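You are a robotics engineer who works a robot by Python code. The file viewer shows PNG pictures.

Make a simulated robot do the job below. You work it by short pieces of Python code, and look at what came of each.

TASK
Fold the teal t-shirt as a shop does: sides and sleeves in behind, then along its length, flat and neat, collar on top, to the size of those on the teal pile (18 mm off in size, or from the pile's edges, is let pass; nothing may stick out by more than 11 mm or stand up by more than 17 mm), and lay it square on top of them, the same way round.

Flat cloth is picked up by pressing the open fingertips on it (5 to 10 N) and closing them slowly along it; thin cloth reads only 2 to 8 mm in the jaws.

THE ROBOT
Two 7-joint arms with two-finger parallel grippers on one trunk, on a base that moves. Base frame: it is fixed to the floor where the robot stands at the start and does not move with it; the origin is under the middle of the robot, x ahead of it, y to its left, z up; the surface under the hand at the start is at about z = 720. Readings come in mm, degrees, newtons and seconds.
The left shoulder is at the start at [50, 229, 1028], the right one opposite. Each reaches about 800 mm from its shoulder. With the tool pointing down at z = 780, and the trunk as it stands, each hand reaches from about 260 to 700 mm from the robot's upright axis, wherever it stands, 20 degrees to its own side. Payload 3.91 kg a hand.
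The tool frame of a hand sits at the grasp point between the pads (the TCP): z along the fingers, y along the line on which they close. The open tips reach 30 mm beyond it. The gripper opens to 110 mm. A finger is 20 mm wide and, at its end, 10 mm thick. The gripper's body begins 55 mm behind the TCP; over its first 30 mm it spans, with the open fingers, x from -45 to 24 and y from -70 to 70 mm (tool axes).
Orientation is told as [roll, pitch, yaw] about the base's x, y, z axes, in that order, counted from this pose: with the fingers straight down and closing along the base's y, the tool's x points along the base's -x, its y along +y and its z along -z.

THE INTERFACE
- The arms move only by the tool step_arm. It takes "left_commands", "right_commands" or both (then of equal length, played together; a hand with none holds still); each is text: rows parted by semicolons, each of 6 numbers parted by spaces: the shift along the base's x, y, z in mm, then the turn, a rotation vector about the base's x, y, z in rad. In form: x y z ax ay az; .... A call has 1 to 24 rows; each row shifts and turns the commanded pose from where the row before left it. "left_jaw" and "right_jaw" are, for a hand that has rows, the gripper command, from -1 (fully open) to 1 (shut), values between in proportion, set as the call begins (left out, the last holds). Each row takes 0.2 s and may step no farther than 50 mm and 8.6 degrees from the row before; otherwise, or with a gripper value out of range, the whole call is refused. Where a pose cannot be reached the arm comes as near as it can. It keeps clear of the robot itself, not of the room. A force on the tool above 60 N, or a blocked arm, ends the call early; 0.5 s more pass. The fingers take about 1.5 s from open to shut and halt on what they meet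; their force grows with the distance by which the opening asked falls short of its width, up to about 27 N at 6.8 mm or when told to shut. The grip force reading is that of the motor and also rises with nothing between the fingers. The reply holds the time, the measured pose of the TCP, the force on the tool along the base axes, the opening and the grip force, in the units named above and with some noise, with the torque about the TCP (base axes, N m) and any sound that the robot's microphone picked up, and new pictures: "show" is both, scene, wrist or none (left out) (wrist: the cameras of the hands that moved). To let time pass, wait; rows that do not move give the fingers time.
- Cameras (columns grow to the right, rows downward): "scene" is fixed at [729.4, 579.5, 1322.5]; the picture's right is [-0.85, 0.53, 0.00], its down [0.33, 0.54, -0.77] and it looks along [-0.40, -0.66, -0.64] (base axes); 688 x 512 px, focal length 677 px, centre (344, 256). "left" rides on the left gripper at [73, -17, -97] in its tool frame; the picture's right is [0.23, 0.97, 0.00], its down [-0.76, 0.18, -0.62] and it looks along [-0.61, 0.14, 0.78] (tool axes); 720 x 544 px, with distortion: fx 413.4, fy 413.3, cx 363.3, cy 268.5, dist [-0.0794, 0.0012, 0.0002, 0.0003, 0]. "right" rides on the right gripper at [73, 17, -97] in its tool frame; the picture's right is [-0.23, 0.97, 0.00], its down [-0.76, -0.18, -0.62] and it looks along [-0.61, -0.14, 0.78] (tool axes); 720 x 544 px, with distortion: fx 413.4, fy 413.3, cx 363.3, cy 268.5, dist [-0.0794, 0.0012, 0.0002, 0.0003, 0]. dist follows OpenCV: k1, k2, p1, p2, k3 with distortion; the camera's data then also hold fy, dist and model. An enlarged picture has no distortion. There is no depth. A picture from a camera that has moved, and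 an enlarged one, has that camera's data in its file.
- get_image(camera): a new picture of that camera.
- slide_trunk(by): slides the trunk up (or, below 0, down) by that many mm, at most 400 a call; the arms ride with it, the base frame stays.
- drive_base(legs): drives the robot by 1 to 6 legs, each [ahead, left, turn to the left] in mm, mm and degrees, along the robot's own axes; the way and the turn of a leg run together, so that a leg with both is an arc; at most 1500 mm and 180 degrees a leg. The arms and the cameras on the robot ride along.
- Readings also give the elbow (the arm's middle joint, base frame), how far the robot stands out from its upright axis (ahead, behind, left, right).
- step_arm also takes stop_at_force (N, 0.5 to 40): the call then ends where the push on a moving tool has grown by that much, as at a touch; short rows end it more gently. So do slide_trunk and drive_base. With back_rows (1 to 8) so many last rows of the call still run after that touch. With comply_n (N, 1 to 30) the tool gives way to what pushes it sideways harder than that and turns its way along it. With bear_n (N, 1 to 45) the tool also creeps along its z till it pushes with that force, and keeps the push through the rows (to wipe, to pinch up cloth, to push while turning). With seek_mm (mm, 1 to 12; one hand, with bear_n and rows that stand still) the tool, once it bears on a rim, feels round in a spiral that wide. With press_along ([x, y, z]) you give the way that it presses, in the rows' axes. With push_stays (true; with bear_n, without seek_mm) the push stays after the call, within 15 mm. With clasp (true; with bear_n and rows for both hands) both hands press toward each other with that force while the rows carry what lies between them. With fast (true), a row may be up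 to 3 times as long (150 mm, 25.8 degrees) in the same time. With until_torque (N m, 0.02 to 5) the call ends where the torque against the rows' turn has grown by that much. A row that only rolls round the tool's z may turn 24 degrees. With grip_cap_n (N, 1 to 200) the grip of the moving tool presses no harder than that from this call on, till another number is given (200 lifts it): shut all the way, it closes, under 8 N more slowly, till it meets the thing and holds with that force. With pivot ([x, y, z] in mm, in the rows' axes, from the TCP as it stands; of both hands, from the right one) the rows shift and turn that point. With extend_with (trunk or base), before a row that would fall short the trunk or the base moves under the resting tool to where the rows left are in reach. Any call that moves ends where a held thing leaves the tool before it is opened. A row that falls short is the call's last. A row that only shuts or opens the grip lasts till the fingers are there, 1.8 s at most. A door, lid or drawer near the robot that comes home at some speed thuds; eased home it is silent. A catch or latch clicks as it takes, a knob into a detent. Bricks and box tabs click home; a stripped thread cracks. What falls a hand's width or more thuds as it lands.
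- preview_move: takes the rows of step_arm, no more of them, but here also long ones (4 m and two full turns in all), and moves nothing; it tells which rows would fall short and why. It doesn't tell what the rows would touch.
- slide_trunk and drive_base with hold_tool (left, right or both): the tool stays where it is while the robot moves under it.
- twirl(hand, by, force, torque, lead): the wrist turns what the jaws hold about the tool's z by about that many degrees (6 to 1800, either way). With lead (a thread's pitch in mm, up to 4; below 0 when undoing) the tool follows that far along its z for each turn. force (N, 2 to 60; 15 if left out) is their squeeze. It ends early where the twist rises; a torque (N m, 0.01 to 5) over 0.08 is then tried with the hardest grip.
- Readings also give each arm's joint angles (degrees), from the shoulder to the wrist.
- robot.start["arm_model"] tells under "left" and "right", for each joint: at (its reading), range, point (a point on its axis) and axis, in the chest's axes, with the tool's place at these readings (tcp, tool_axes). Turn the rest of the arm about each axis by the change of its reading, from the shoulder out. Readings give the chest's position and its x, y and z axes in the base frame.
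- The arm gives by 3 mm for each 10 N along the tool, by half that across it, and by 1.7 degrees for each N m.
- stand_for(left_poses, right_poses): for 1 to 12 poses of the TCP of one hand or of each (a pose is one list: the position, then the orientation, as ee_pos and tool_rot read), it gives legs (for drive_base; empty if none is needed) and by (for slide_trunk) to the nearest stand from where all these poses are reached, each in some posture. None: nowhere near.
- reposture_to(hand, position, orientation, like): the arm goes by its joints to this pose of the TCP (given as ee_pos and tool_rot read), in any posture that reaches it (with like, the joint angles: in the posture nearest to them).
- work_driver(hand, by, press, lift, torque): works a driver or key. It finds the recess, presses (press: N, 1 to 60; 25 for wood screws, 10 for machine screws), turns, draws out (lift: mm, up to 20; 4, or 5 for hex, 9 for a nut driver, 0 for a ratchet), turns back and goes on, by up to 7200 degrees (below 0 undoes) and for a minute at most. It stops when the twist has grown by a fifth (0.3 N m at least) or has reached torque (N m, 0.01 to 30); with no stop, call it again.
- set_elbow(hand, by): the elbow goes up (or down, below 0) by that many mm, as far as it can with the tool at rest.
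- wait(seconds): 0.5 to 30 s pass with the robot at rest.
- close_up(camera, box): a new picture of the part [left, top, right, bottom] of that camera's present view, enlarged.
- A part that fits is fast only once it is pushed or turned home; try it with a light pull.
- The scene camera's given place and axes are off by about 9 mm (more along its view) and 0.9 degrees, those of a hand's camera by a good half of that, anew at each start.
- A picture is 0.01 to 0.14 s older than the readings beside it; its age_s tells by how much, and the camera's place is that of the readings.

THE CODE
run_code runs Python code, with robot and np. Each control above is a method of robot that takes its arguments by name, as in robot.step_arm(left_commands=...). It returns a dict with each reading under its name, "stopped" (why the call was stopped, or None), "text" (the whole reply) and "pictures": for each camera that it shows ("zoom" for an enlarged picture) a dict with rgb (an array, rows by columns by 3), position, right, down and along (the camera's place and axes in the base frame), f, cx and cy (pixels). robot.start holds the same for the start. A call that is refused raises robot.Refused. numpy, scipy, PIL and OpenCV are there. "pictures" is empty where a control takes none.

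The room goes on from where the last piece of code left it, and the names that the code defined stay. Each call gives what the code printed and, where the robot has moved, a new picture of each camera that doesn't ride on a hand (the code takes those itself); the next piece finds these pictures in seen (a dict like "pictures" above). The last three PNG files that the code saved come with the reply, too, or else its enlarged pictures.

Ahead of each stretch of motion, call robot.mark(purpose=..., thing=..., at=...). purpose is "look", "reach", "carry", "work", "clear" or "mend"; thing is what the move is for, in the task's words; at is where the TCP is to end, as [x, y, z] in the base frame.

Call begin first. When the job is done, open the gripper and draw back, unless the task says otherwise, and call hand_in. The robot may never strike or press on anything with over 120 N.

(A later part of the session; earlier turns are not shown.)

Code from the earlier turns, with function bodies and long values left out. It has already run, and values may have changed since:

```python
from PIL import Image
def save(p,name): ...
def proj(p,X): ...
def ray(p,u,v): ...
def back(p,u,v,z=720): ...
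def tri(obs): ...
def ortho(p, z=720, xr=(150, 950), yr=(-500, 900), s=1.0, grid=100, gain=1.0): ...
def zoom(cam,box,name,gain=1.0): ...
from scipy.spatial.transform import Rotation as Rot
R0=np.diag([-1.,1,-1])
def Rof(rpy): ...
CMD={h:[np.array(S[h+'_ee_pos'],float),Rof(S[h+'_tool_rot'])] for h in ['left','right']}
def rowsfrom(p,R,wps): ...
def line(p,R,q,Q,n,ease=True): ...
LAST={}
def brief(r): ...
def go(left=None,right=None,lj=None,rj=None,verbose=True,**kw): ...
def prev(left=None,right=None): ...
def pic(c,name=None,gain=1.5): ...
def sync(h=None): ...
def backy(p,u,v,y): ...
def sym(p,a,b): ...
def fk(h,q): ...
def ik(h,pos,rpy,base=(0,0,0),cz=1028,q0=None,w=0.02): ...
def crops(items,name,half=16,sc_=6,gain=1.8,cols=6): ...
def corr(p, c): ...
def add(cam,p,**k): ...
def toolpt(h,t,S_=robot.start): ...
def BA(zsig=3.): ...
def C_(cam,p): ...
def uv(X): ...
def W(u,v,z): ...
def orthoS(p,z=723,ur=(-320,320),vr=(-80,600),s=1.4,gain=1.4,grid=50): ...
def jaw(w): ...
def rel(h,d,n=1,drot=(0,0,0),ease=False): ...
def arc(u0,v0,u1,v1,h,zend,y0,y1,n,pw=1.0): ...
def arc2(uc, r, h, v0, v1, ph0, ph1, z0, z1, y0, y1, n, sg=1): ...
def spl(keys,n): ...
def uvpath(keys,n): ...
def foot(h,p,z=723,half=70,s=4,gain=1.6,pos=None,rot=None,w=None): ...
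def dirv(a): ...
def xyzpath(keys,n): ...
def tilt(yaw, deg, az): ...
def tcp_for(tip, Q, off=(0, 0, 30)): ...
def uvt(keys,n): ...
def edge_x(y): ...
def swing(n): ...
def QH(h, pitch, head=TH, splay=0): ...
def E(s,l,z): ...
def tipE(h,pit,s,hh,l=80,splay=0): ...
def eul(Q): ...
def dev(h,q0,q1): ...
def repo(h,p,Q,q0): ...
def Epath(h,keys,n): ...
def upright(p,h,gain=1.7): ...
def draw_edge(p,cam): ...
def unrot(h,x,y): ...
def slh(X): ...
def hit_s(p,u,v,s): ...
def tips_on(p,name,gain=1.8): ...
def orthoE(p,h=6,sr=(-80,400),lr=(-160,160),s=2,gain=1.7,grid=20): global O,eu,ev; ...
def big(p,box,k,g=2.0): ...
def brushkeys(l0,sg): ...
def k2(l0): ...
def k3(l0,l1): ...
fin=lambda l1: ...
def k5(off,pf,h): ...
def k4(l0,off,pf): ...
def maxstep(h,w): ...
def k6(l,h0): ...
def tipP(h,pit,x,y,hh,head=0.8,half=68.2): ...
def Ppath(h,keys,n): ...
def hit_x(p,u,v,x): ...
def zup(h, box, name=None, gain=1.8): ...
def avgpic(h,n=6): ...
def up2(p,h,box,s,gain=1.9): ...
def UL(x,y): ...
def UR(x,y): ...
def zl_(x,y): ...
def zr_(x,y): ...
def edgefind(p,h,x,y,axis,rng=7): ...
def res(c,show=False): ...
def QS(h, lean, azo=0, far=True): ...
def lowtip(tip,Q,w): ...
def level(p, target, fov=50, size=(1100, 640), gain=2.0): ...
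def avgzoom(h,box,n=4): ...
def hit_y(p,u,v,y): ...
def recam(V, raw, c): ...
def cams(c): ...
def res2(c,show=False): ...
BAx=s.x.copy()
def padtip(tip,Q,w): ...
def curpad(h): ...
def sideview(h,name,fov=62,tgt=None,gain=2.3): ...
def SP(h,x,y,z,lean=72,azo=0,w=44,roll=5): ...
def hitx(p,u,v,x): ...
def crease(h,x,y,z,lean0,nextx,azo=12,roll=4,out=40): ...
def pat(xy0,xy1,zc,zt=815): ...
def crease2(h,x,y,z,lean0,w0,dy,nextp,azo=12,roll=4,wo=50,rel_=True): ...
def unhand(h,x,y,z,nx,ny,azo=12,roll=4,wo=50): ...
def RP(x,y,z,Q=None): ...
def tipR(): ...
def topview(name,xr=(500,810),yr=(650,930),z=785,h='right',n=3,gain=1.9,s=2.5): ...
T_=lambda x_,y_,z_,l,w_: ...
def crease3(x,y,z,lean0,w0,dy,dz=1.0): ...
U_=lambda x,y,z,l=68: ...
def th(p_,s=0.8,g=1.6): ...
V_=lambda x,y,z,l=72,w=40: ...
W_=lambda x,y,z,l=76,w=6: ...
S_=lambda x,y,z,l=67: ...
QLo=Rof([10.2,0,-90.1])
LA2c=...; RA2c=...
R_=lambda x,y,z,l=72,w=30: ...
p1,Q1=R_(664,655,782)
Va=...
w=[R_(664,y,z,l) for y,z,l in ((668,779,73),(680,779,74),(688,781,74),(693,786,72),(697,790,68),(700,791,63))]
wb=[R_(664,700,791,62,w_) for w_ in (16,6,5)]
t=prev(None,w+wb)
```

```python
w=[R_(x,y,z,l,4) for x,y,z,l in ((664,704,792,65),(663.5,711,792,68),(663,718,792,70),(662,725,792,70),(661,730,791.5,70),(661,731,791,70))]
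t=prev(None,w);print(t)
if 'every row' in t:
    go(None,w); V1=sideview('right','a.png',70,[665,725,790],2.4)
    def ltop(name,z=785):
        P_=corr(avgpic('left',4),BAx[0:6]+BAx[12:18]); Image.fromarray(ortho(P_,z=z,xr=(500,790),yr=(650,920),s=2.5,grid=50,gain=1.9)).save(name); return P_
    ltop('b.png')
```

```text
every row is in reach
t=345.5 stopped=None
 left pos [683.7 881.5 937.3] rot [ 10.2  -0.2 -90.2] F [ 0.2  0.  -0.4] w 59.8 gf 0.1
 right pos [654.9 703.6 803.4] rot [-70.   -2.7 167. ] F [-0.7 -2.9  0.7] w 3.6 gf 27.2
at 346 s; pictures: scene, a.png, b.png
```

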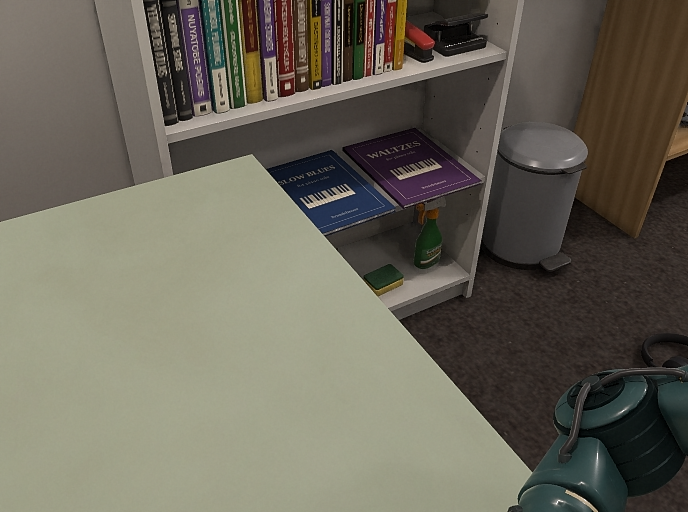

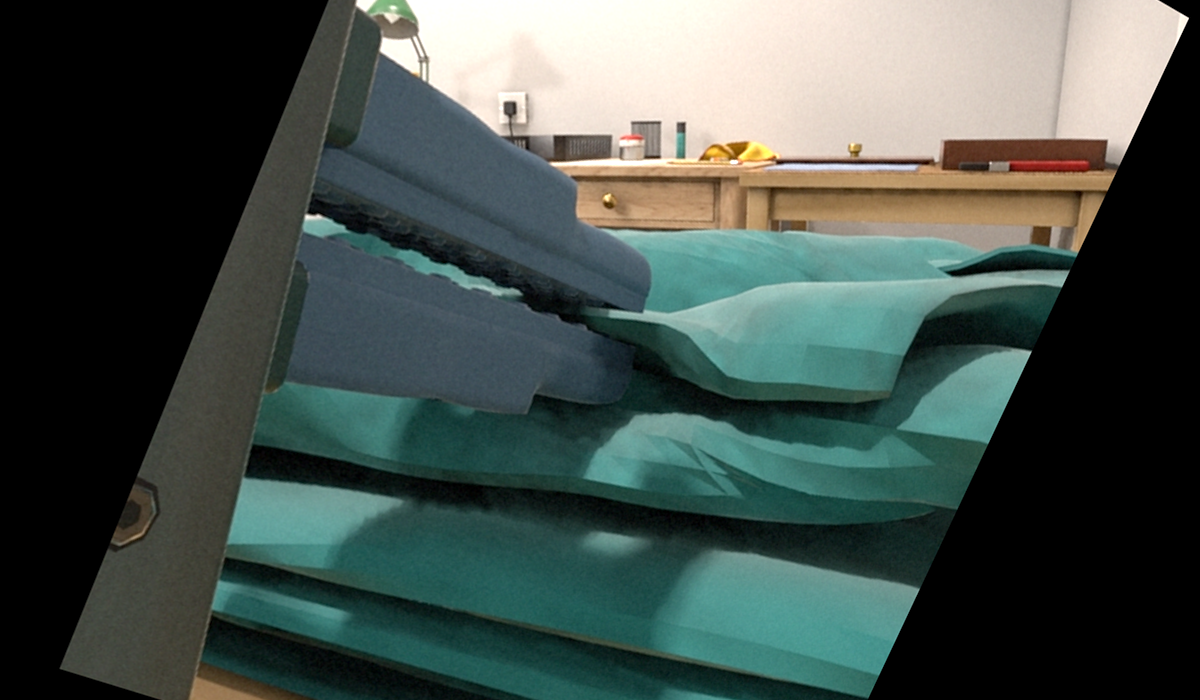

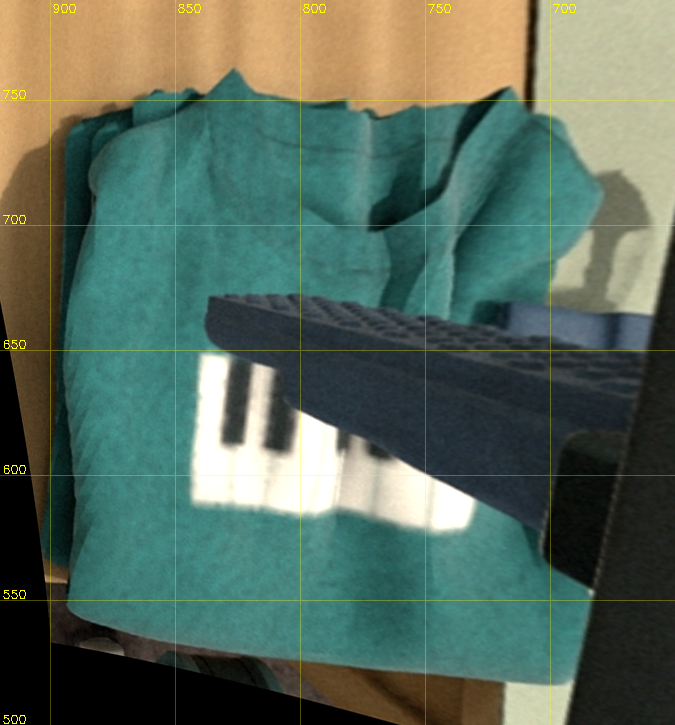

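```python
w=[R_(661,731,792,68,w_) for w_ in (14,25)]+[R_(x,y,z,l,25) for x,y,z,l in ((660,722,793,64),(659,710,793,60),(659,700,796,56),(660,697,806,52),(662,705,814,48))]
t=prev(None,w);print(t)
if 'every row' in t:
    go(None,w,rj=jaw(25)); Va=sideview('right','a.png',66,[665,735,795],2.4); LP_=ltop('b.png',795)
```

```text
every row is in reach
t=347.5 stopped=None
 left pos [683.7 881.4 937.6] rot [ 10.2  -0.2 -90.2] F [ 0.   0.  -0.2] w 59.8 gf 0.1
 right pos [659.6 690.5 843.8] rot [-48.1  -2.1 166. ] F [-0.5 -1.8 -0.1] w 24.8 gf 0.1
at 348 s; pictures: scene, a.png, b.png
```

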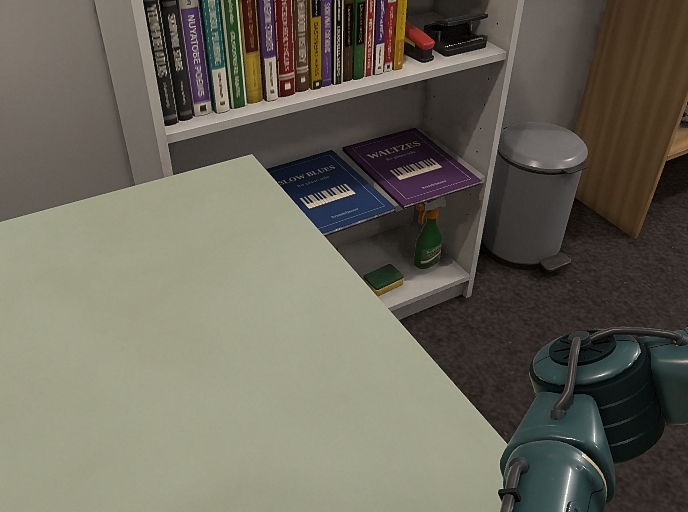

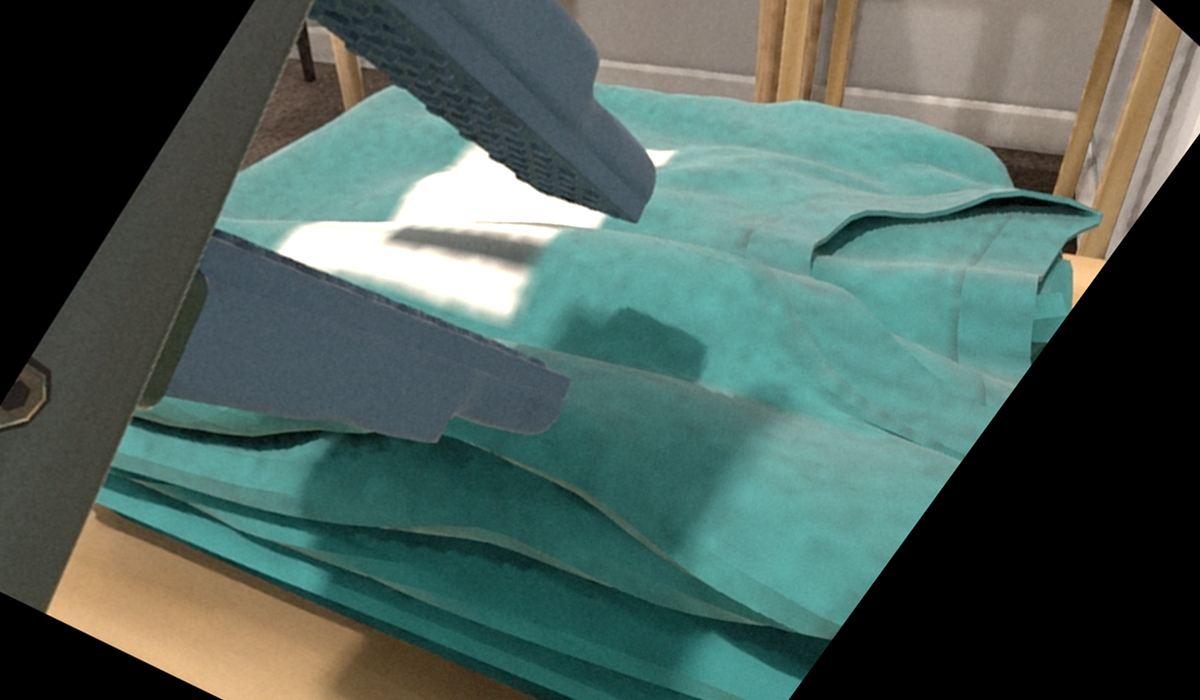

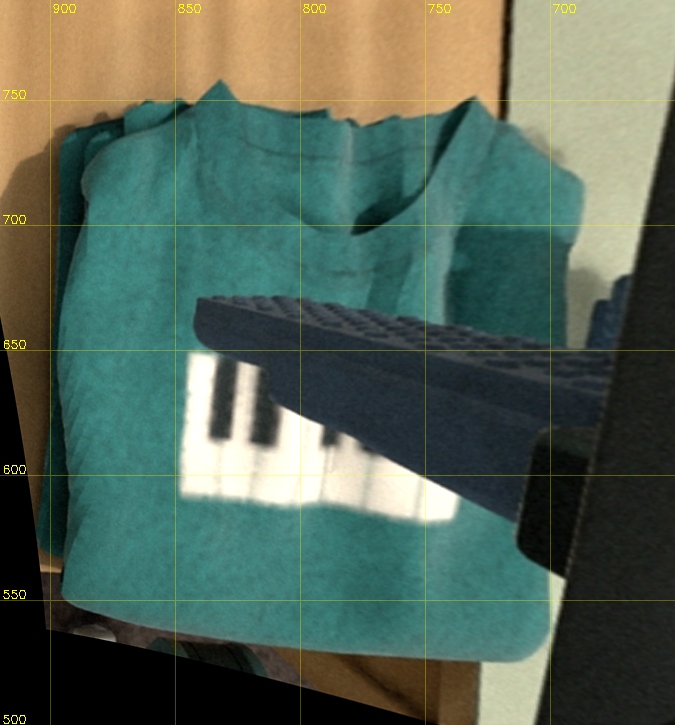

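```python
QLv=tilt(-90,8,0)
def LPz(x,y,z,Q=None):
    Q=QLv if Q is None else Q
    return tcp_for([x,y,z],Q),Q
def tipL(): return toolpt('left',[0,0,30],LAST)
wr=[R_(x,y,z,l,25) for x,y,z,l in ((662,695,810,53),(662,682,800,59),(662,678,788,65),(662,682,782,70),(662,692,783,72),(662,699,788,69),(662,705,791,65),(662,708,791,62))]
wl=line(*CMD['left'],*LPz(640,800,822),8)
wb=[R_(662,708,791,62,w_) for w_ in (13,5,4)]
wp=[R_(x,y,z,l,4) for x,y,z,l in ((662,712,793,63),(661.5,719,793,64),(661,726,793,64),(660,731,792.5,64),(660,732,792,64))]
t=prev(wl+[wl[-1]]*8,wr+wb+wp);print(t)
if 'every row' in t:
    go(wl,wr,lj=jaw(30)); V0=sideview('right','b.png',60,[665,710,790],2.4)
    go(None,wb,rj=1.0); go(None,wp); V1=sideview('right','a.png',70,[665,725,790],2.4)
```

```text
every row is in reach
t=349.8 stopped=None
 left pos [634.8 799.6 852. ] rot [  8.1   0.2 -90.1] F [-0.1 -0.3  0. ] w 29.5 gf 0.0
 right pos [657.8 687.6 816.3] rot [-62.1  -2.4 166.6] F [-0.6 -2.3  0. ] w 24.8 gf 0.1
t=350.7 stopped=None
 left pos [634.9 799.8 851.9] rot [  8.    0.2 -90.1] F [-0.1 -0.2 -0.1] w 29.5 gf 0.0
 right pos [656.3 683.2 807.8] rot [-62.1  -2.3 166.6] F [-0.3 -2.1  0.2] w 3.6 gf 27.0
t=352.1 stopped=None
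 left pos [634.8 799.7 851.9] rot [  8.    0.2 -90.1] F [ 0.  -0.1  0. ] w 29.5 gf 0.1
 right pos [653.5 705.6 807. ] rot [-64.   -2.6 166.7] F [-0.7 -2.9  0.4] w 3.6 gf 27.3
at 352 s; pictures: scene, b.png, a.png
```

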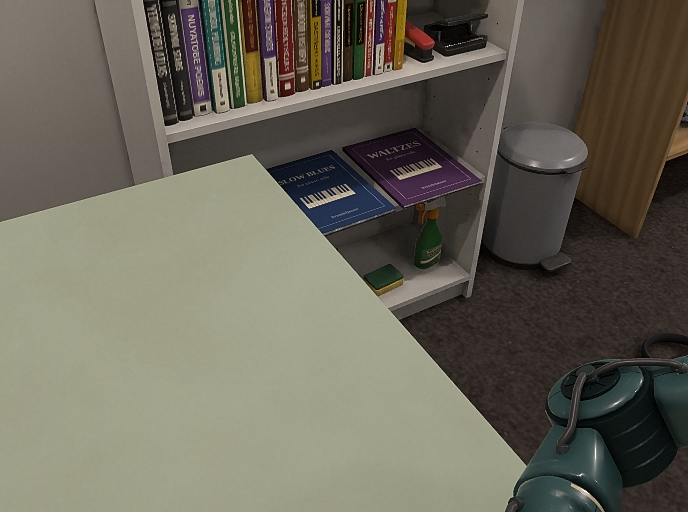

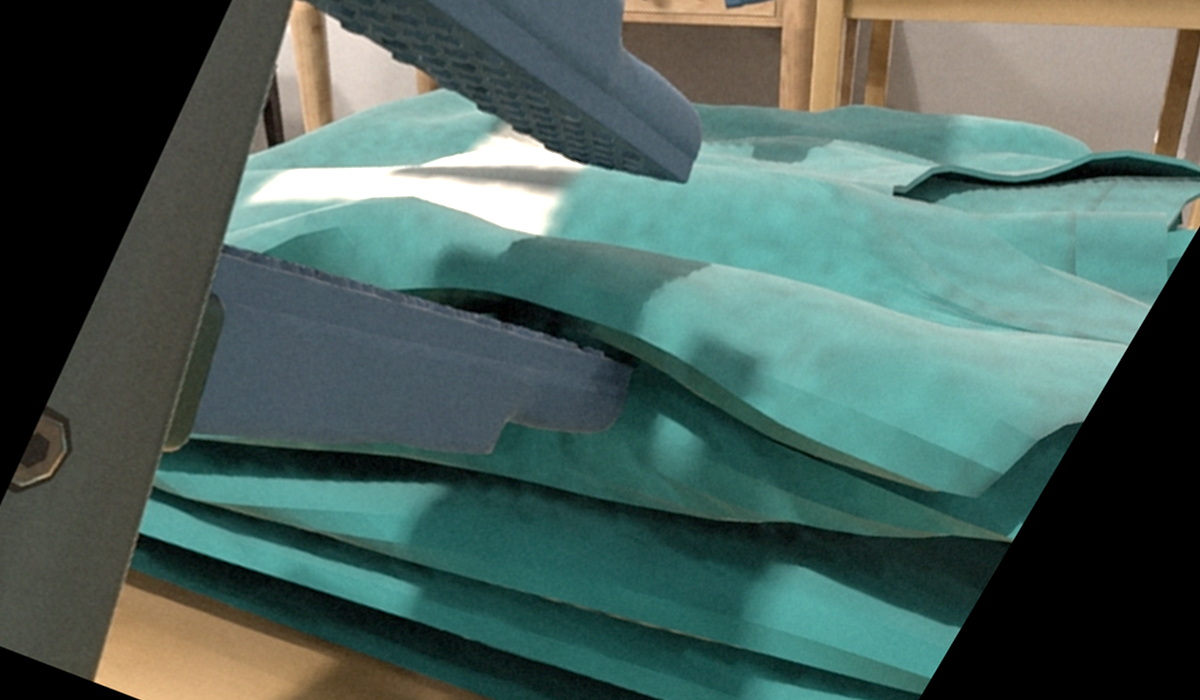

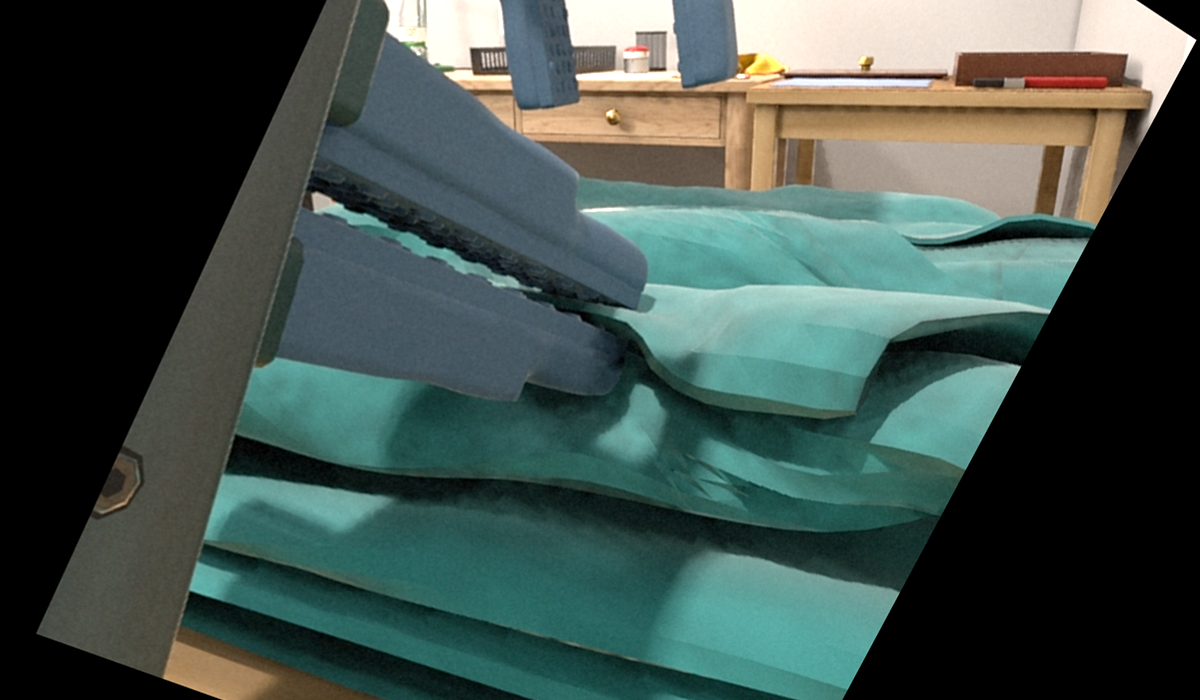

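```python
QLw=Rot.from_euler('x',-10,degrees=True)*QLv
print(np.round((QLw.as_matrix()@R0)[:,2],2))
w=[LPz(640,785,820),LPz(640,765,815,Rot.from_euler('x',-5,degrees=True)*QLv),LPz(640,756,807,QLw)]
w2=[LPz(640,y,z,QLw) for y,z in ((755,800),(756,794),(757,789),(758,785),(758,782))]
t=prev(w+w2);print(t)
if 'every row' in t:
    go(w,None,verbose=False); go(w2,None,stop_at_force=2); print(tipL()); sync('left')
    w=[LPz(640,760,793,QLw),LPz(640,770,801,QLw),LPz(640,781,798,QLw),LPz(640,783,791,QLw)]
    go(w,None,verbose=False); go([LPz(640,783,z,QLw) for z in (787,784,781,778)],None,stop_at_force=3); print(tipL())
    V1=sideview('right','a.png',70,[665,735,790],2.4)
```

```text
[ 0.14 -0.17 -0.98]
every row is in reach
t=354.5 stopped=None
 left pos [635.2 762.4 811.8] rot [  8.1 -10.1 -90.1] F [-0.2  0.5  1.5] w 29.5 gf 0.0
 right pos [653.6 705.6 807.1] rot [-64.1  -2.6 166.7] F [-0.7 -2.6  0.5] w 3.6 gf 27.6
[639.41793995 757.18411414 782.55955682]
t=356.9 stopped=None
 left pos [635.1 788.9 808.2] rot [  8.  -10.1 -90. ] F [-0.1  0.9  2.2] w 29.5 gf 0.1
 right pos [653.5 705.7 807.2] rot [-64.1  -2.6 166.7] F [-0.6 -2.5  0.4] w 3.6 gf 27.0
[639.27519303 783.69019792 778.95233812]
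at 357 s; pictures: scene, a.png
```

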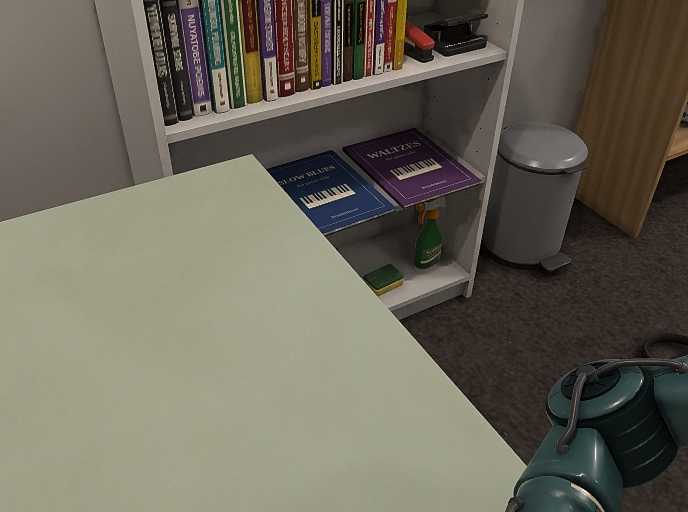

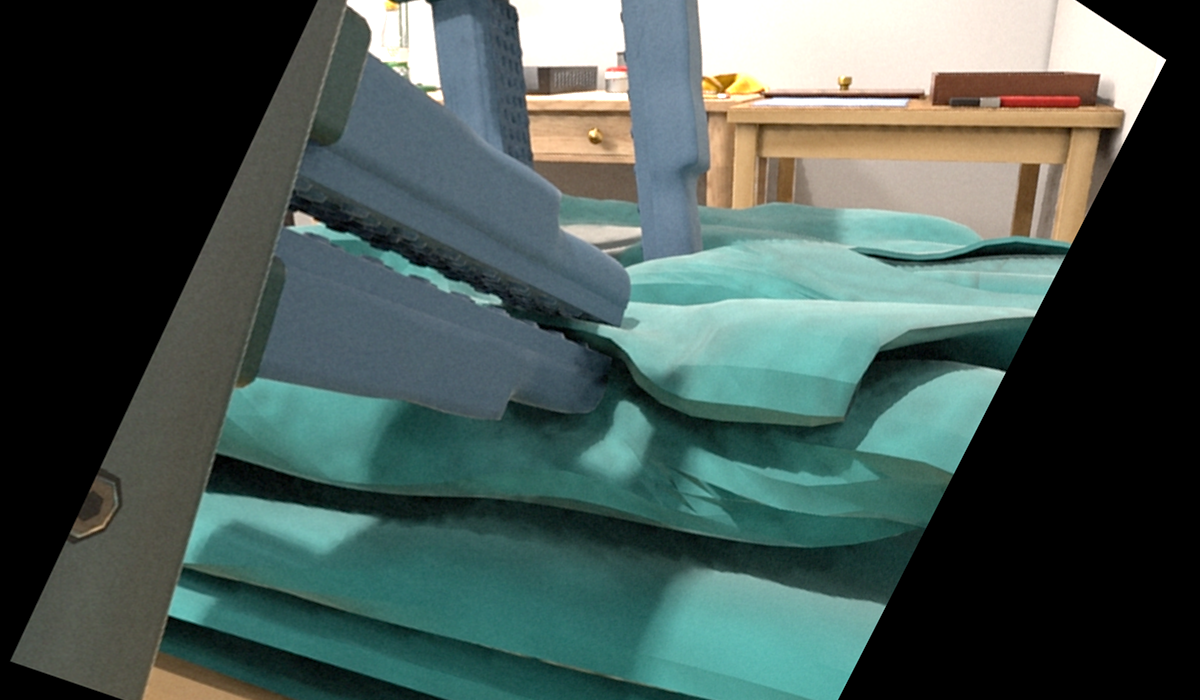

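```python
print(LAST['clock'],curpad('right'),tipL(),CMD['right'][0],LAST['right_ee_pos'])
w=[R_(660,732,792,64,w_) for w_ in (14,25)]+[R_(x,y,z,l,25) for x,y,z,l in ((659.5,724,792,63),(659,712,791,62),(659,699,790,61),(659,686,790,60),(660,680,798,60))]
t=prev(None,w);print(t)
if 'every row' in t:
    robot.mark(purpose='mend',thing="right side fold of the teal t-shirt (let go of the flap)",at=[float(v) for v in w[-1][0]])
    go(None,w,rj=jaw(25)); Va=sideview('right','a.png',70,[665,715,788],2.4)
    Image.fromarray(upright(avgpic('left',3),'left',1.9)).save('b.png')
```

```text
356.9 [658.8774385  731.35141161 792.49189891] [639.27519303 783.69019792 778.95233812] [654.67832604 706.46004837 806.94625896] [653.5, 705.7, 807.2]
every row is in reach
t=362.2 stopped=None
 left pos [635.1 789.  808.1] rot [  8.  -10.1 -90. ] F [-0.1  0.7  2.3] w 29.5 gf 0.1
 right pos [655.7 660.7 824.4] rot [-60.   -2.6 166.5] F [-0.4 -1.8  0.2] w 24.5 gf 0.0
at 362 s; pictures: scene, a.png, b.png
```

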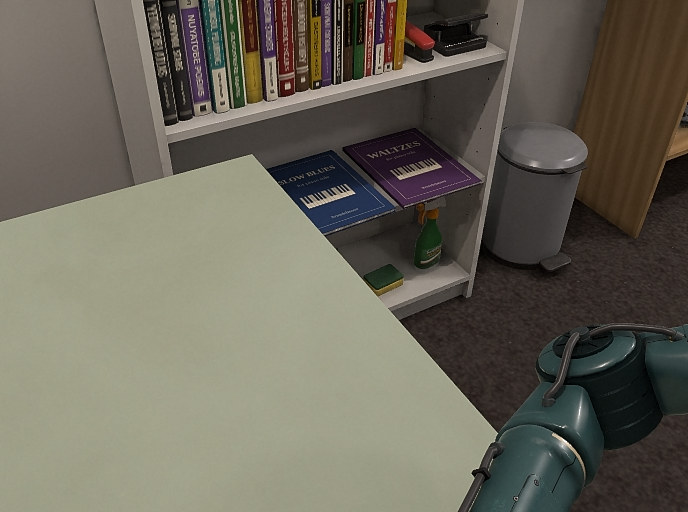

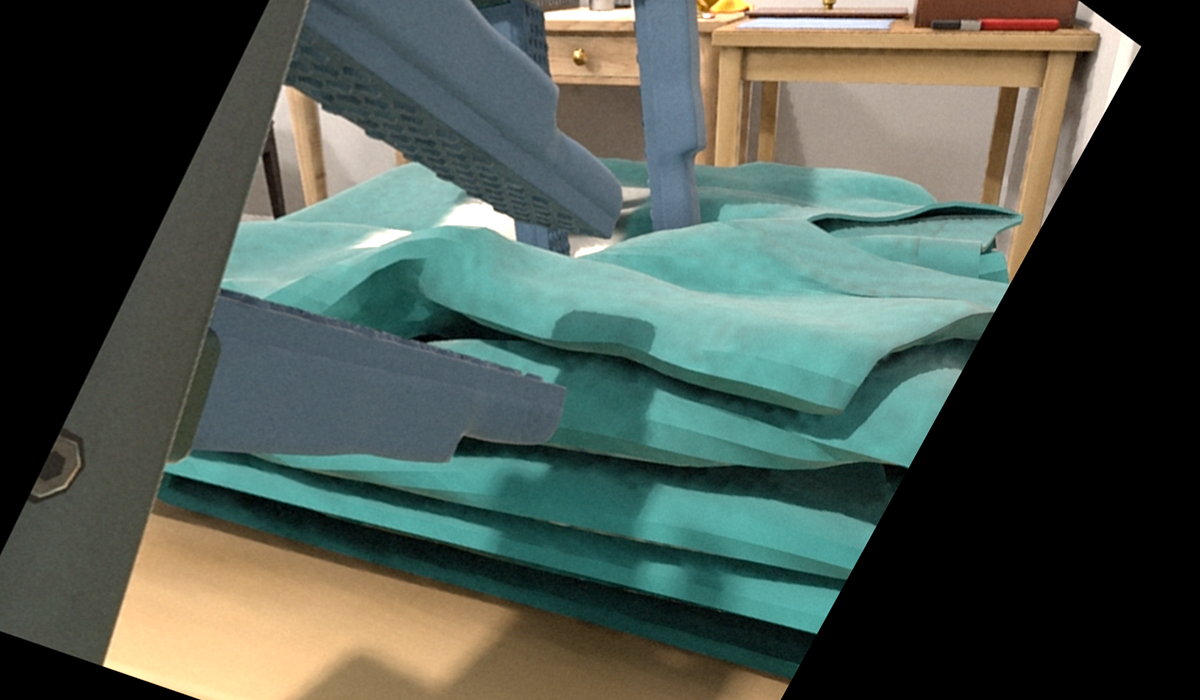

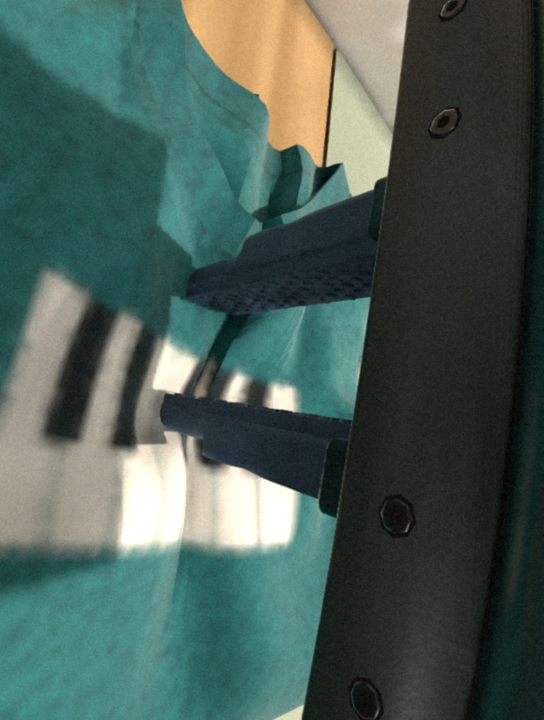

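```python
B_=lambda x,y,z,l=66: SP('right',x,y,z,lean=l,azo=12,roll=2,w=12)
w=[B_(x,y,z,l) for x,y,z,l in ((662,684,812,60),(666,705,824,60),(670,735,824,60),(672,757,815,60),(672,761,804,60),(672,758,796,61),(672,749,793,63),(672,738,792,65),(672,728,791,66),(672,724,789,67),(672,724,788,67))]
t=prev(None,w);print(t)
if 'every row' in t:
    robot.mark(purpose='mend',thing="right side of the teal t-shirt (smooth flat)",at=[float(v) for v in w[-1][0]])
    go(None,w,rj=jaw(12)); print(curpad('right'))
    Va=sideview('right','a.png',76,[665,725,788],2.4)
```

```text
every row is in reach
t=364.7 stopped=None
 left pos [635.1 789.  808.1] rot [  8.  -10.2 -90. ] F [0.2 0.4 2.2] w 29.5 gf 0.1
 right pos [666.2 699.2 806.4] rot [-67.2  -1.7 167.2] F [-1.1 -1.8  1.4] w 11.2 gf 0.0
[671.3606848  724.16280718 789.61948778]
at 365 s; pictures: scene, a.png
```

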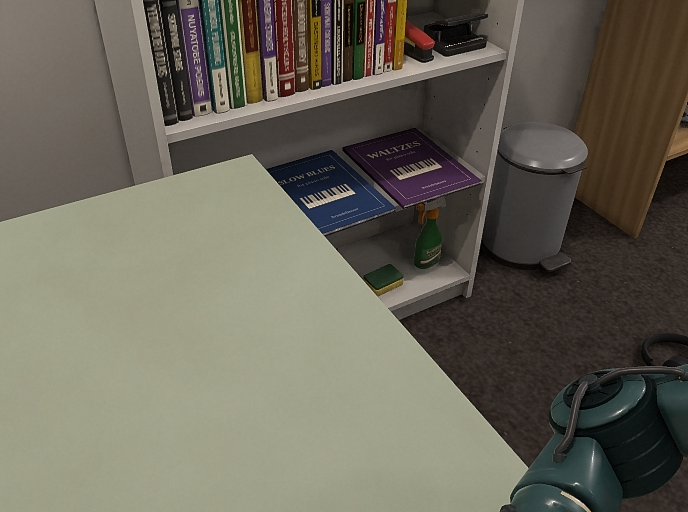

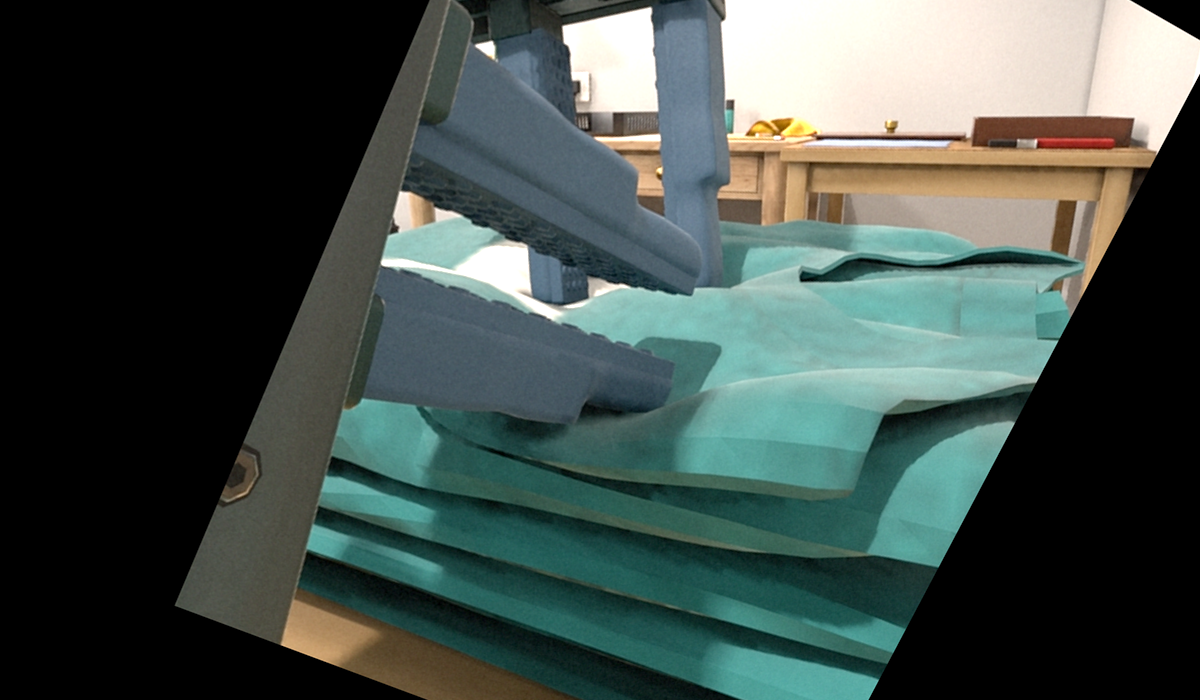

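```python
def patR(xy0,xy1,zc,zt=818):
    (x0,y0),(x1,y1)=xy0,xy1
    return [B_(x0,y0,zc+11),B_(x0+(x1-x0)*.15,y0+(y1-y0)*.15,zt-2),B_((x0+x1)/2,(y0+y1)/2+3,zt+2),B_(x0+(x1-x0)*.9,y1+5,zt),B_(x1,y1+5,zt-9),B_(x1,y1+3,zc+9),B_(x1,y1+1,zc+3),B_(x1,y1,zc)]
wA=patR((672,724),(638,730),788,821)+patR((638,730),(604,733),788,821)
wB=patR((604,733),(706,722),789,821)+[B_(706,722,800),B_(704,712,816),B_(698,690,826),B_(690,668,826),B_(686,655,818)]
sync('left')
wl=[tuple(CMD['left'])]*3+[LPz(640,784,792,QLw)]+line(*LPz(640,784,792,QLw),[683.3,880.7,938.4],QLo,9)
t=prev(None,wA);t2=prev(wl,wB);print(t,t2)
if 'every row' in t and 'every row' in t2:
    go(None,wA); go(wl,wB,lj=jaw(30))
    LP_=ltop('b.png',785); Va=sideview('right','a.png',76,[660,710,785],2.3)
```

```text
every row is in reach every row is in reach
t=369.6 stopped=None
 left pos [635.  789.  808.1] rot [  8.  -10.1 -90.1] F [0.  0.7 2.2] w 29.5 gf 0.1
 right pos [598.2 708.5 806.3] rot [-66.2  -1.5 167.2] F [-0.5 -2.   1.3] w 11.2 gf 0.1
t=372.8 stopped=None
 left pos [683.5 880.5 938.1] rot [ 10.3   0.2 -89.9] F [ 0.2 -0.2 -0.4] w 29.5 gf 0.0
 right pos [680.  630.5 836.4] rot [-66.   -1.4 167.2] F [-0.7 -2.4  0.2] w 11.5 gf 0.1
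at 373 s; pictures: scene, b.png, a.png
```

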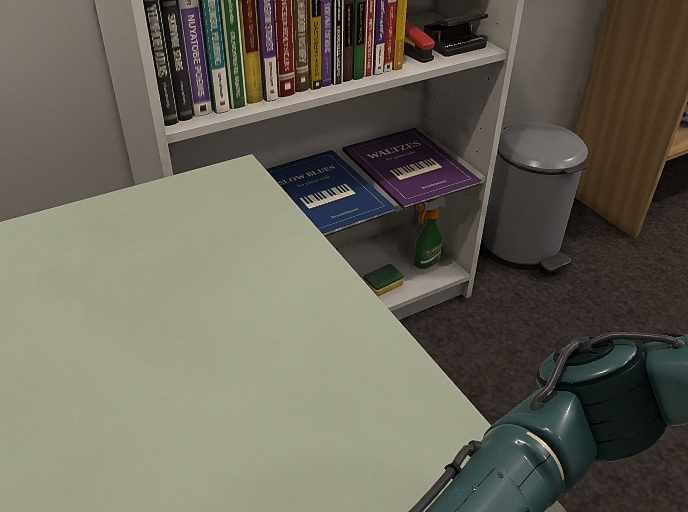

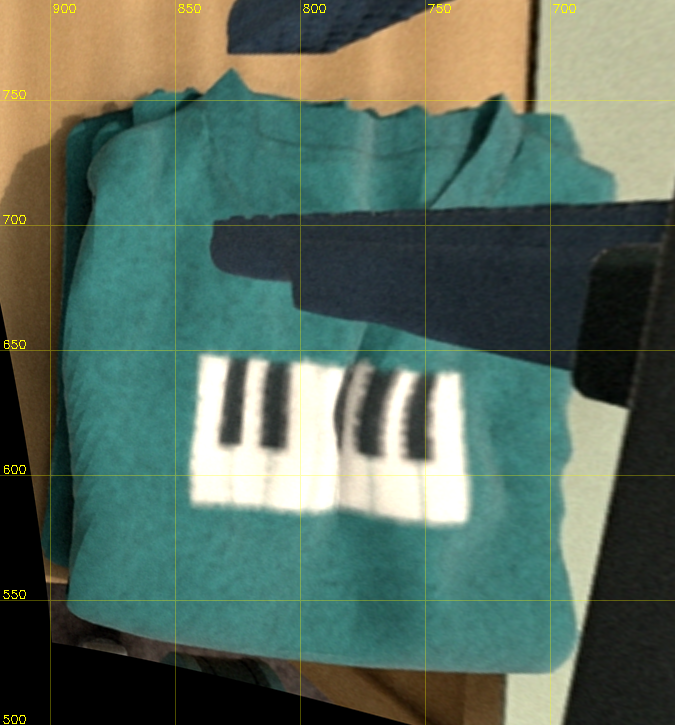

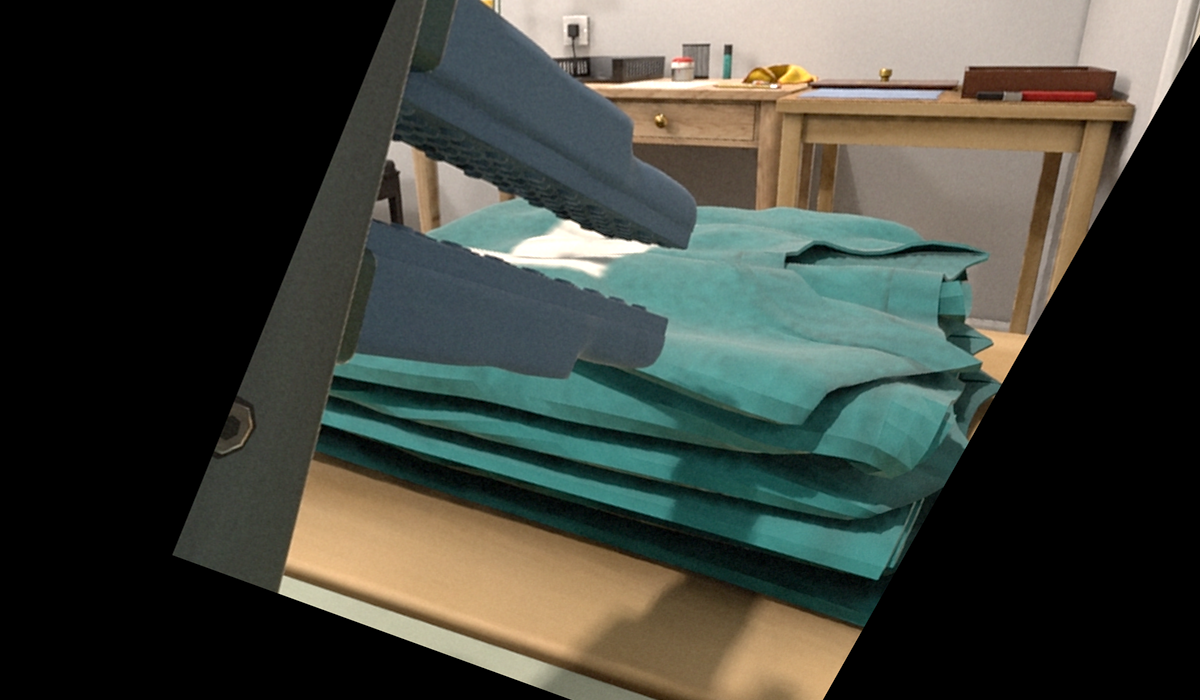

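```python
w=[B_(x,y,z,l) for x,y,z,l in ((682,672,824,60),(676,705,830,53),(668,745,830,46),(662,785,824,41),(659,810,812,40),(658,815,798,40),(658,814,790,40),(658,811,787.5,40))]
w2=[B_(658,y,787.5,40) for y in (805,798,791,787)]
t=prev(None,w+w2);print(t)
if 'every row' in t:
    robot.mark(purpose='mend',thing="top layer of the teal t-shirt (smooth)",at=[float(v) for v in w2[-1][0]])
    go(None,w); go(None,w2)
    LP_=ltop('b.png',785); Va=sideview('right','a.png',76,[660,790,785],2.3)
```

```text
every row is in reach
t=374.6 stopped=None
 left pos [683.4 880.3 937.7] rot [ 10.3   0.2 -90. ] F [ 0.2 -0.3 -0.2] w 29.5 gf 0.0
 right pos [654.5 796.8 814.2] rot [-40.3  -1.1 166.7] F [-0.4 -1.3 -0.1] w 11.5 gf 0.1
t=375.8 stopped=None
 left pos [683.4 880.4 937.7] rot [ 10.3   0.2 -89.9] F [ 0.3 -0.1 -0.2] w 29.5 gf 0.1
 right pos [654.6 772.  814.9] rot [-40.3  -1.1 166.7] F [-0.2 -0.8  0.2] w 11.5 gf 0.0
at 377 s; pictures: scene, b.png, a.png
```

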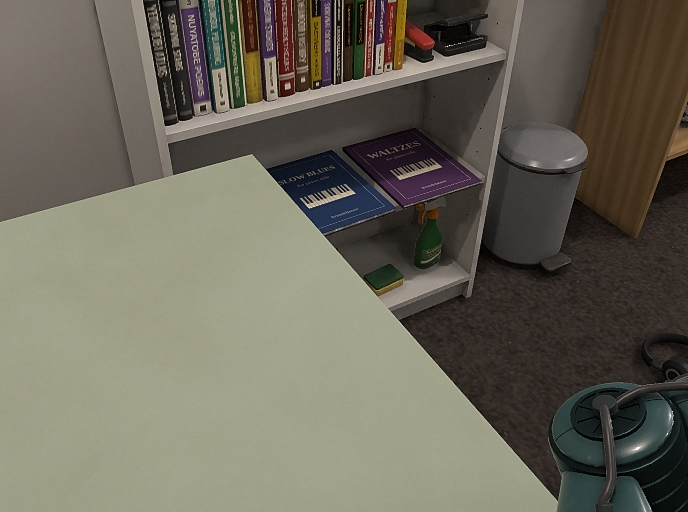

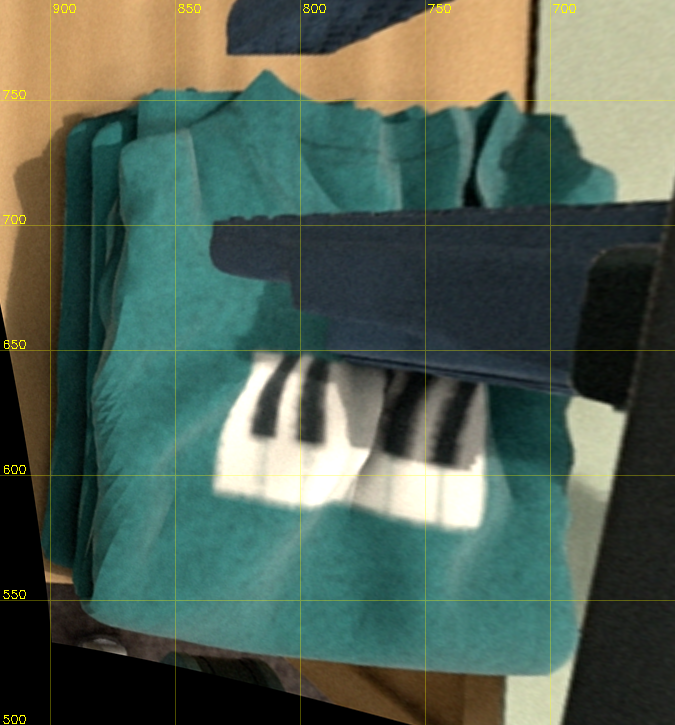

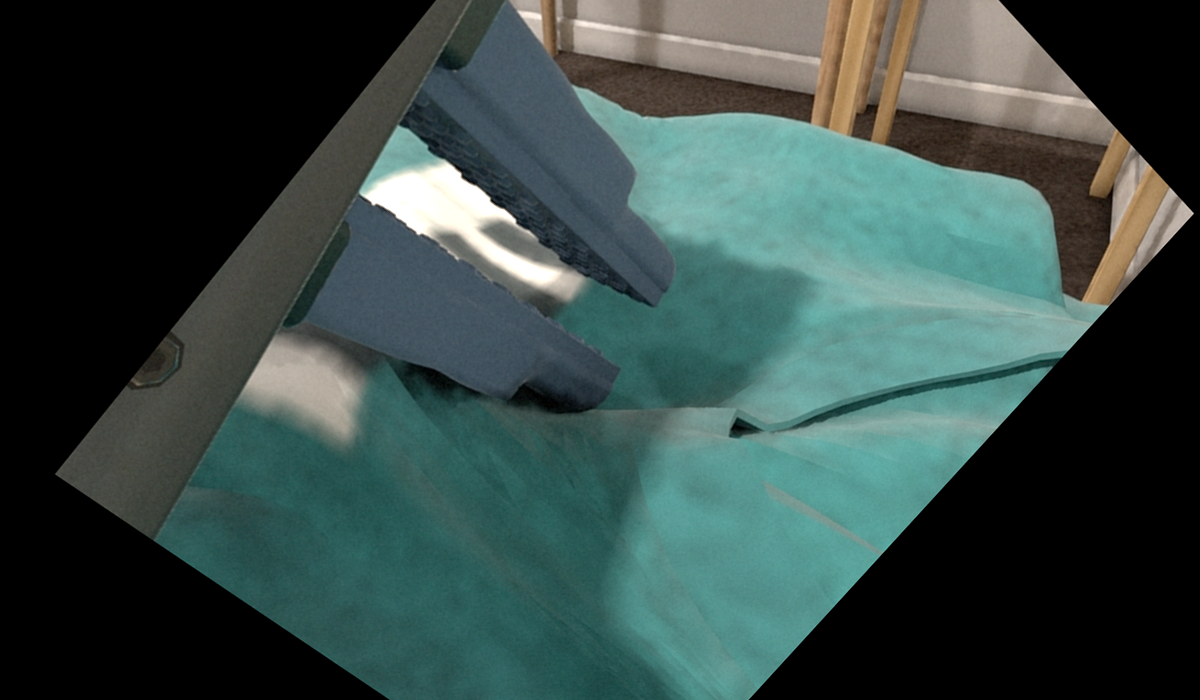

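```python
go(None,[B_(658,y,787.5,40) for y in (791,796,800,802)]+[B_(658,802,797,40),B_(662,795,812,42),B_(668,775,824,45),B_(672,755,826,48)])
LP_=ltop('b.png',785); Va=sideview('right','a.png',80,[665,770,785],2.3)
```

```text
t=378.9 stopped=None
 left pos [683.4 880.5 937.7] rot [ 10.3   0.2 -89.9] F [ 0.2 -0.1 -0.2] w 29.5 gf 0.0
 right pos [667.5 737.4 850.9] rot [-48.3  -1.5 166.9] F [-0.5 -1.5 -0.2] w 11.5 gf 0.1
at 379 s; pictures: scene, b.png, a.png
```

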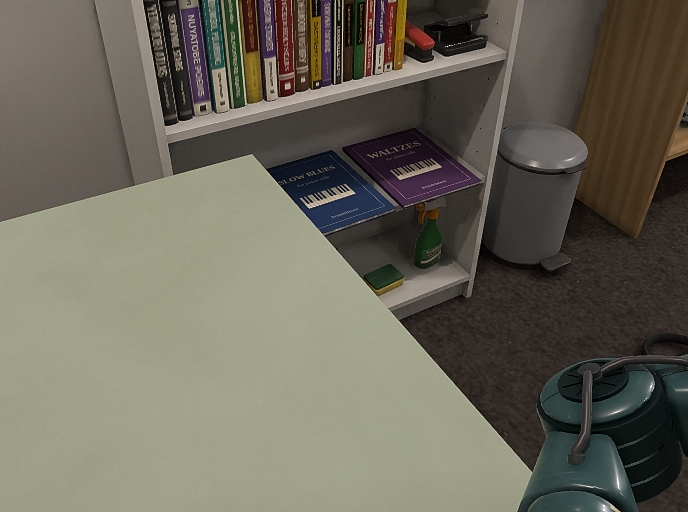

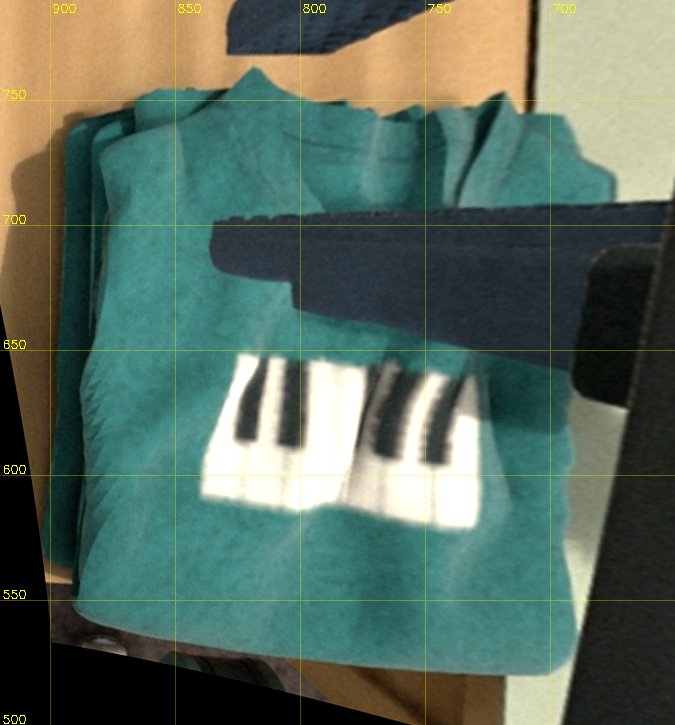

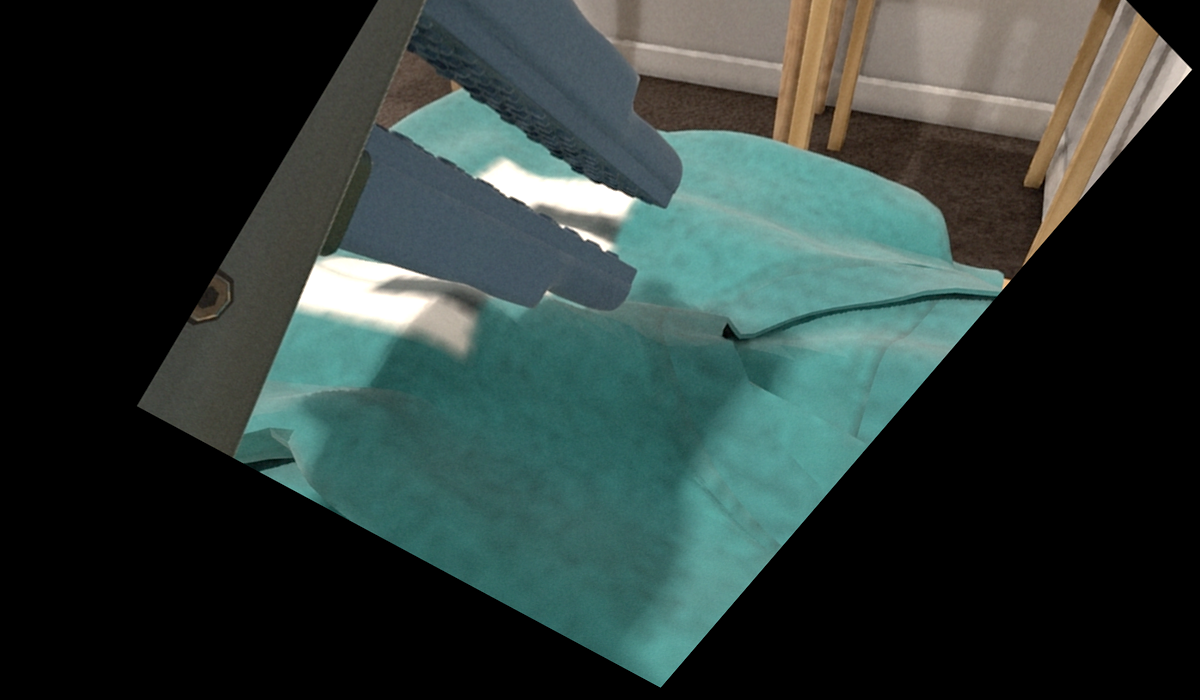

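```python
w=[B_(x,y,z,l) for x,y,z,l in ((664,742,820,52),(655,734,808,55),(652,732,797,56),(652,731,791,56))]
w2=[B_(652,y,z,l) for y,z,l in ((728,790,57),(723,790,58),(718,790,59),(714,790,60))]+[B_(652,714,789,62),B_(652,714,800,62),B_(656,708,816,62)]
t=prev(None,w+w2);print(t)
if 'every row' in t:
    go(None,w+w2)
    LP_=ltop('b.png',785); Va=sideview('right','a.png',80,[660,740,785],2.3)
```

```text
every row is in reach
t=381.5 stopped=None
 left pos [683.4 880.3 937.7] rot [ 10.3   0.2 -89.9] F [ 0.2 -0.2 -0.5] w 29.5 gf 0.0
 right pos [650.3 684.4 836.1] rot [-61.9  -1.6 167.1] F [-1.  -2.5  0.1] w 11.5 gf 0.1
at 382 s; pictures: scene, b.png, a.png
```

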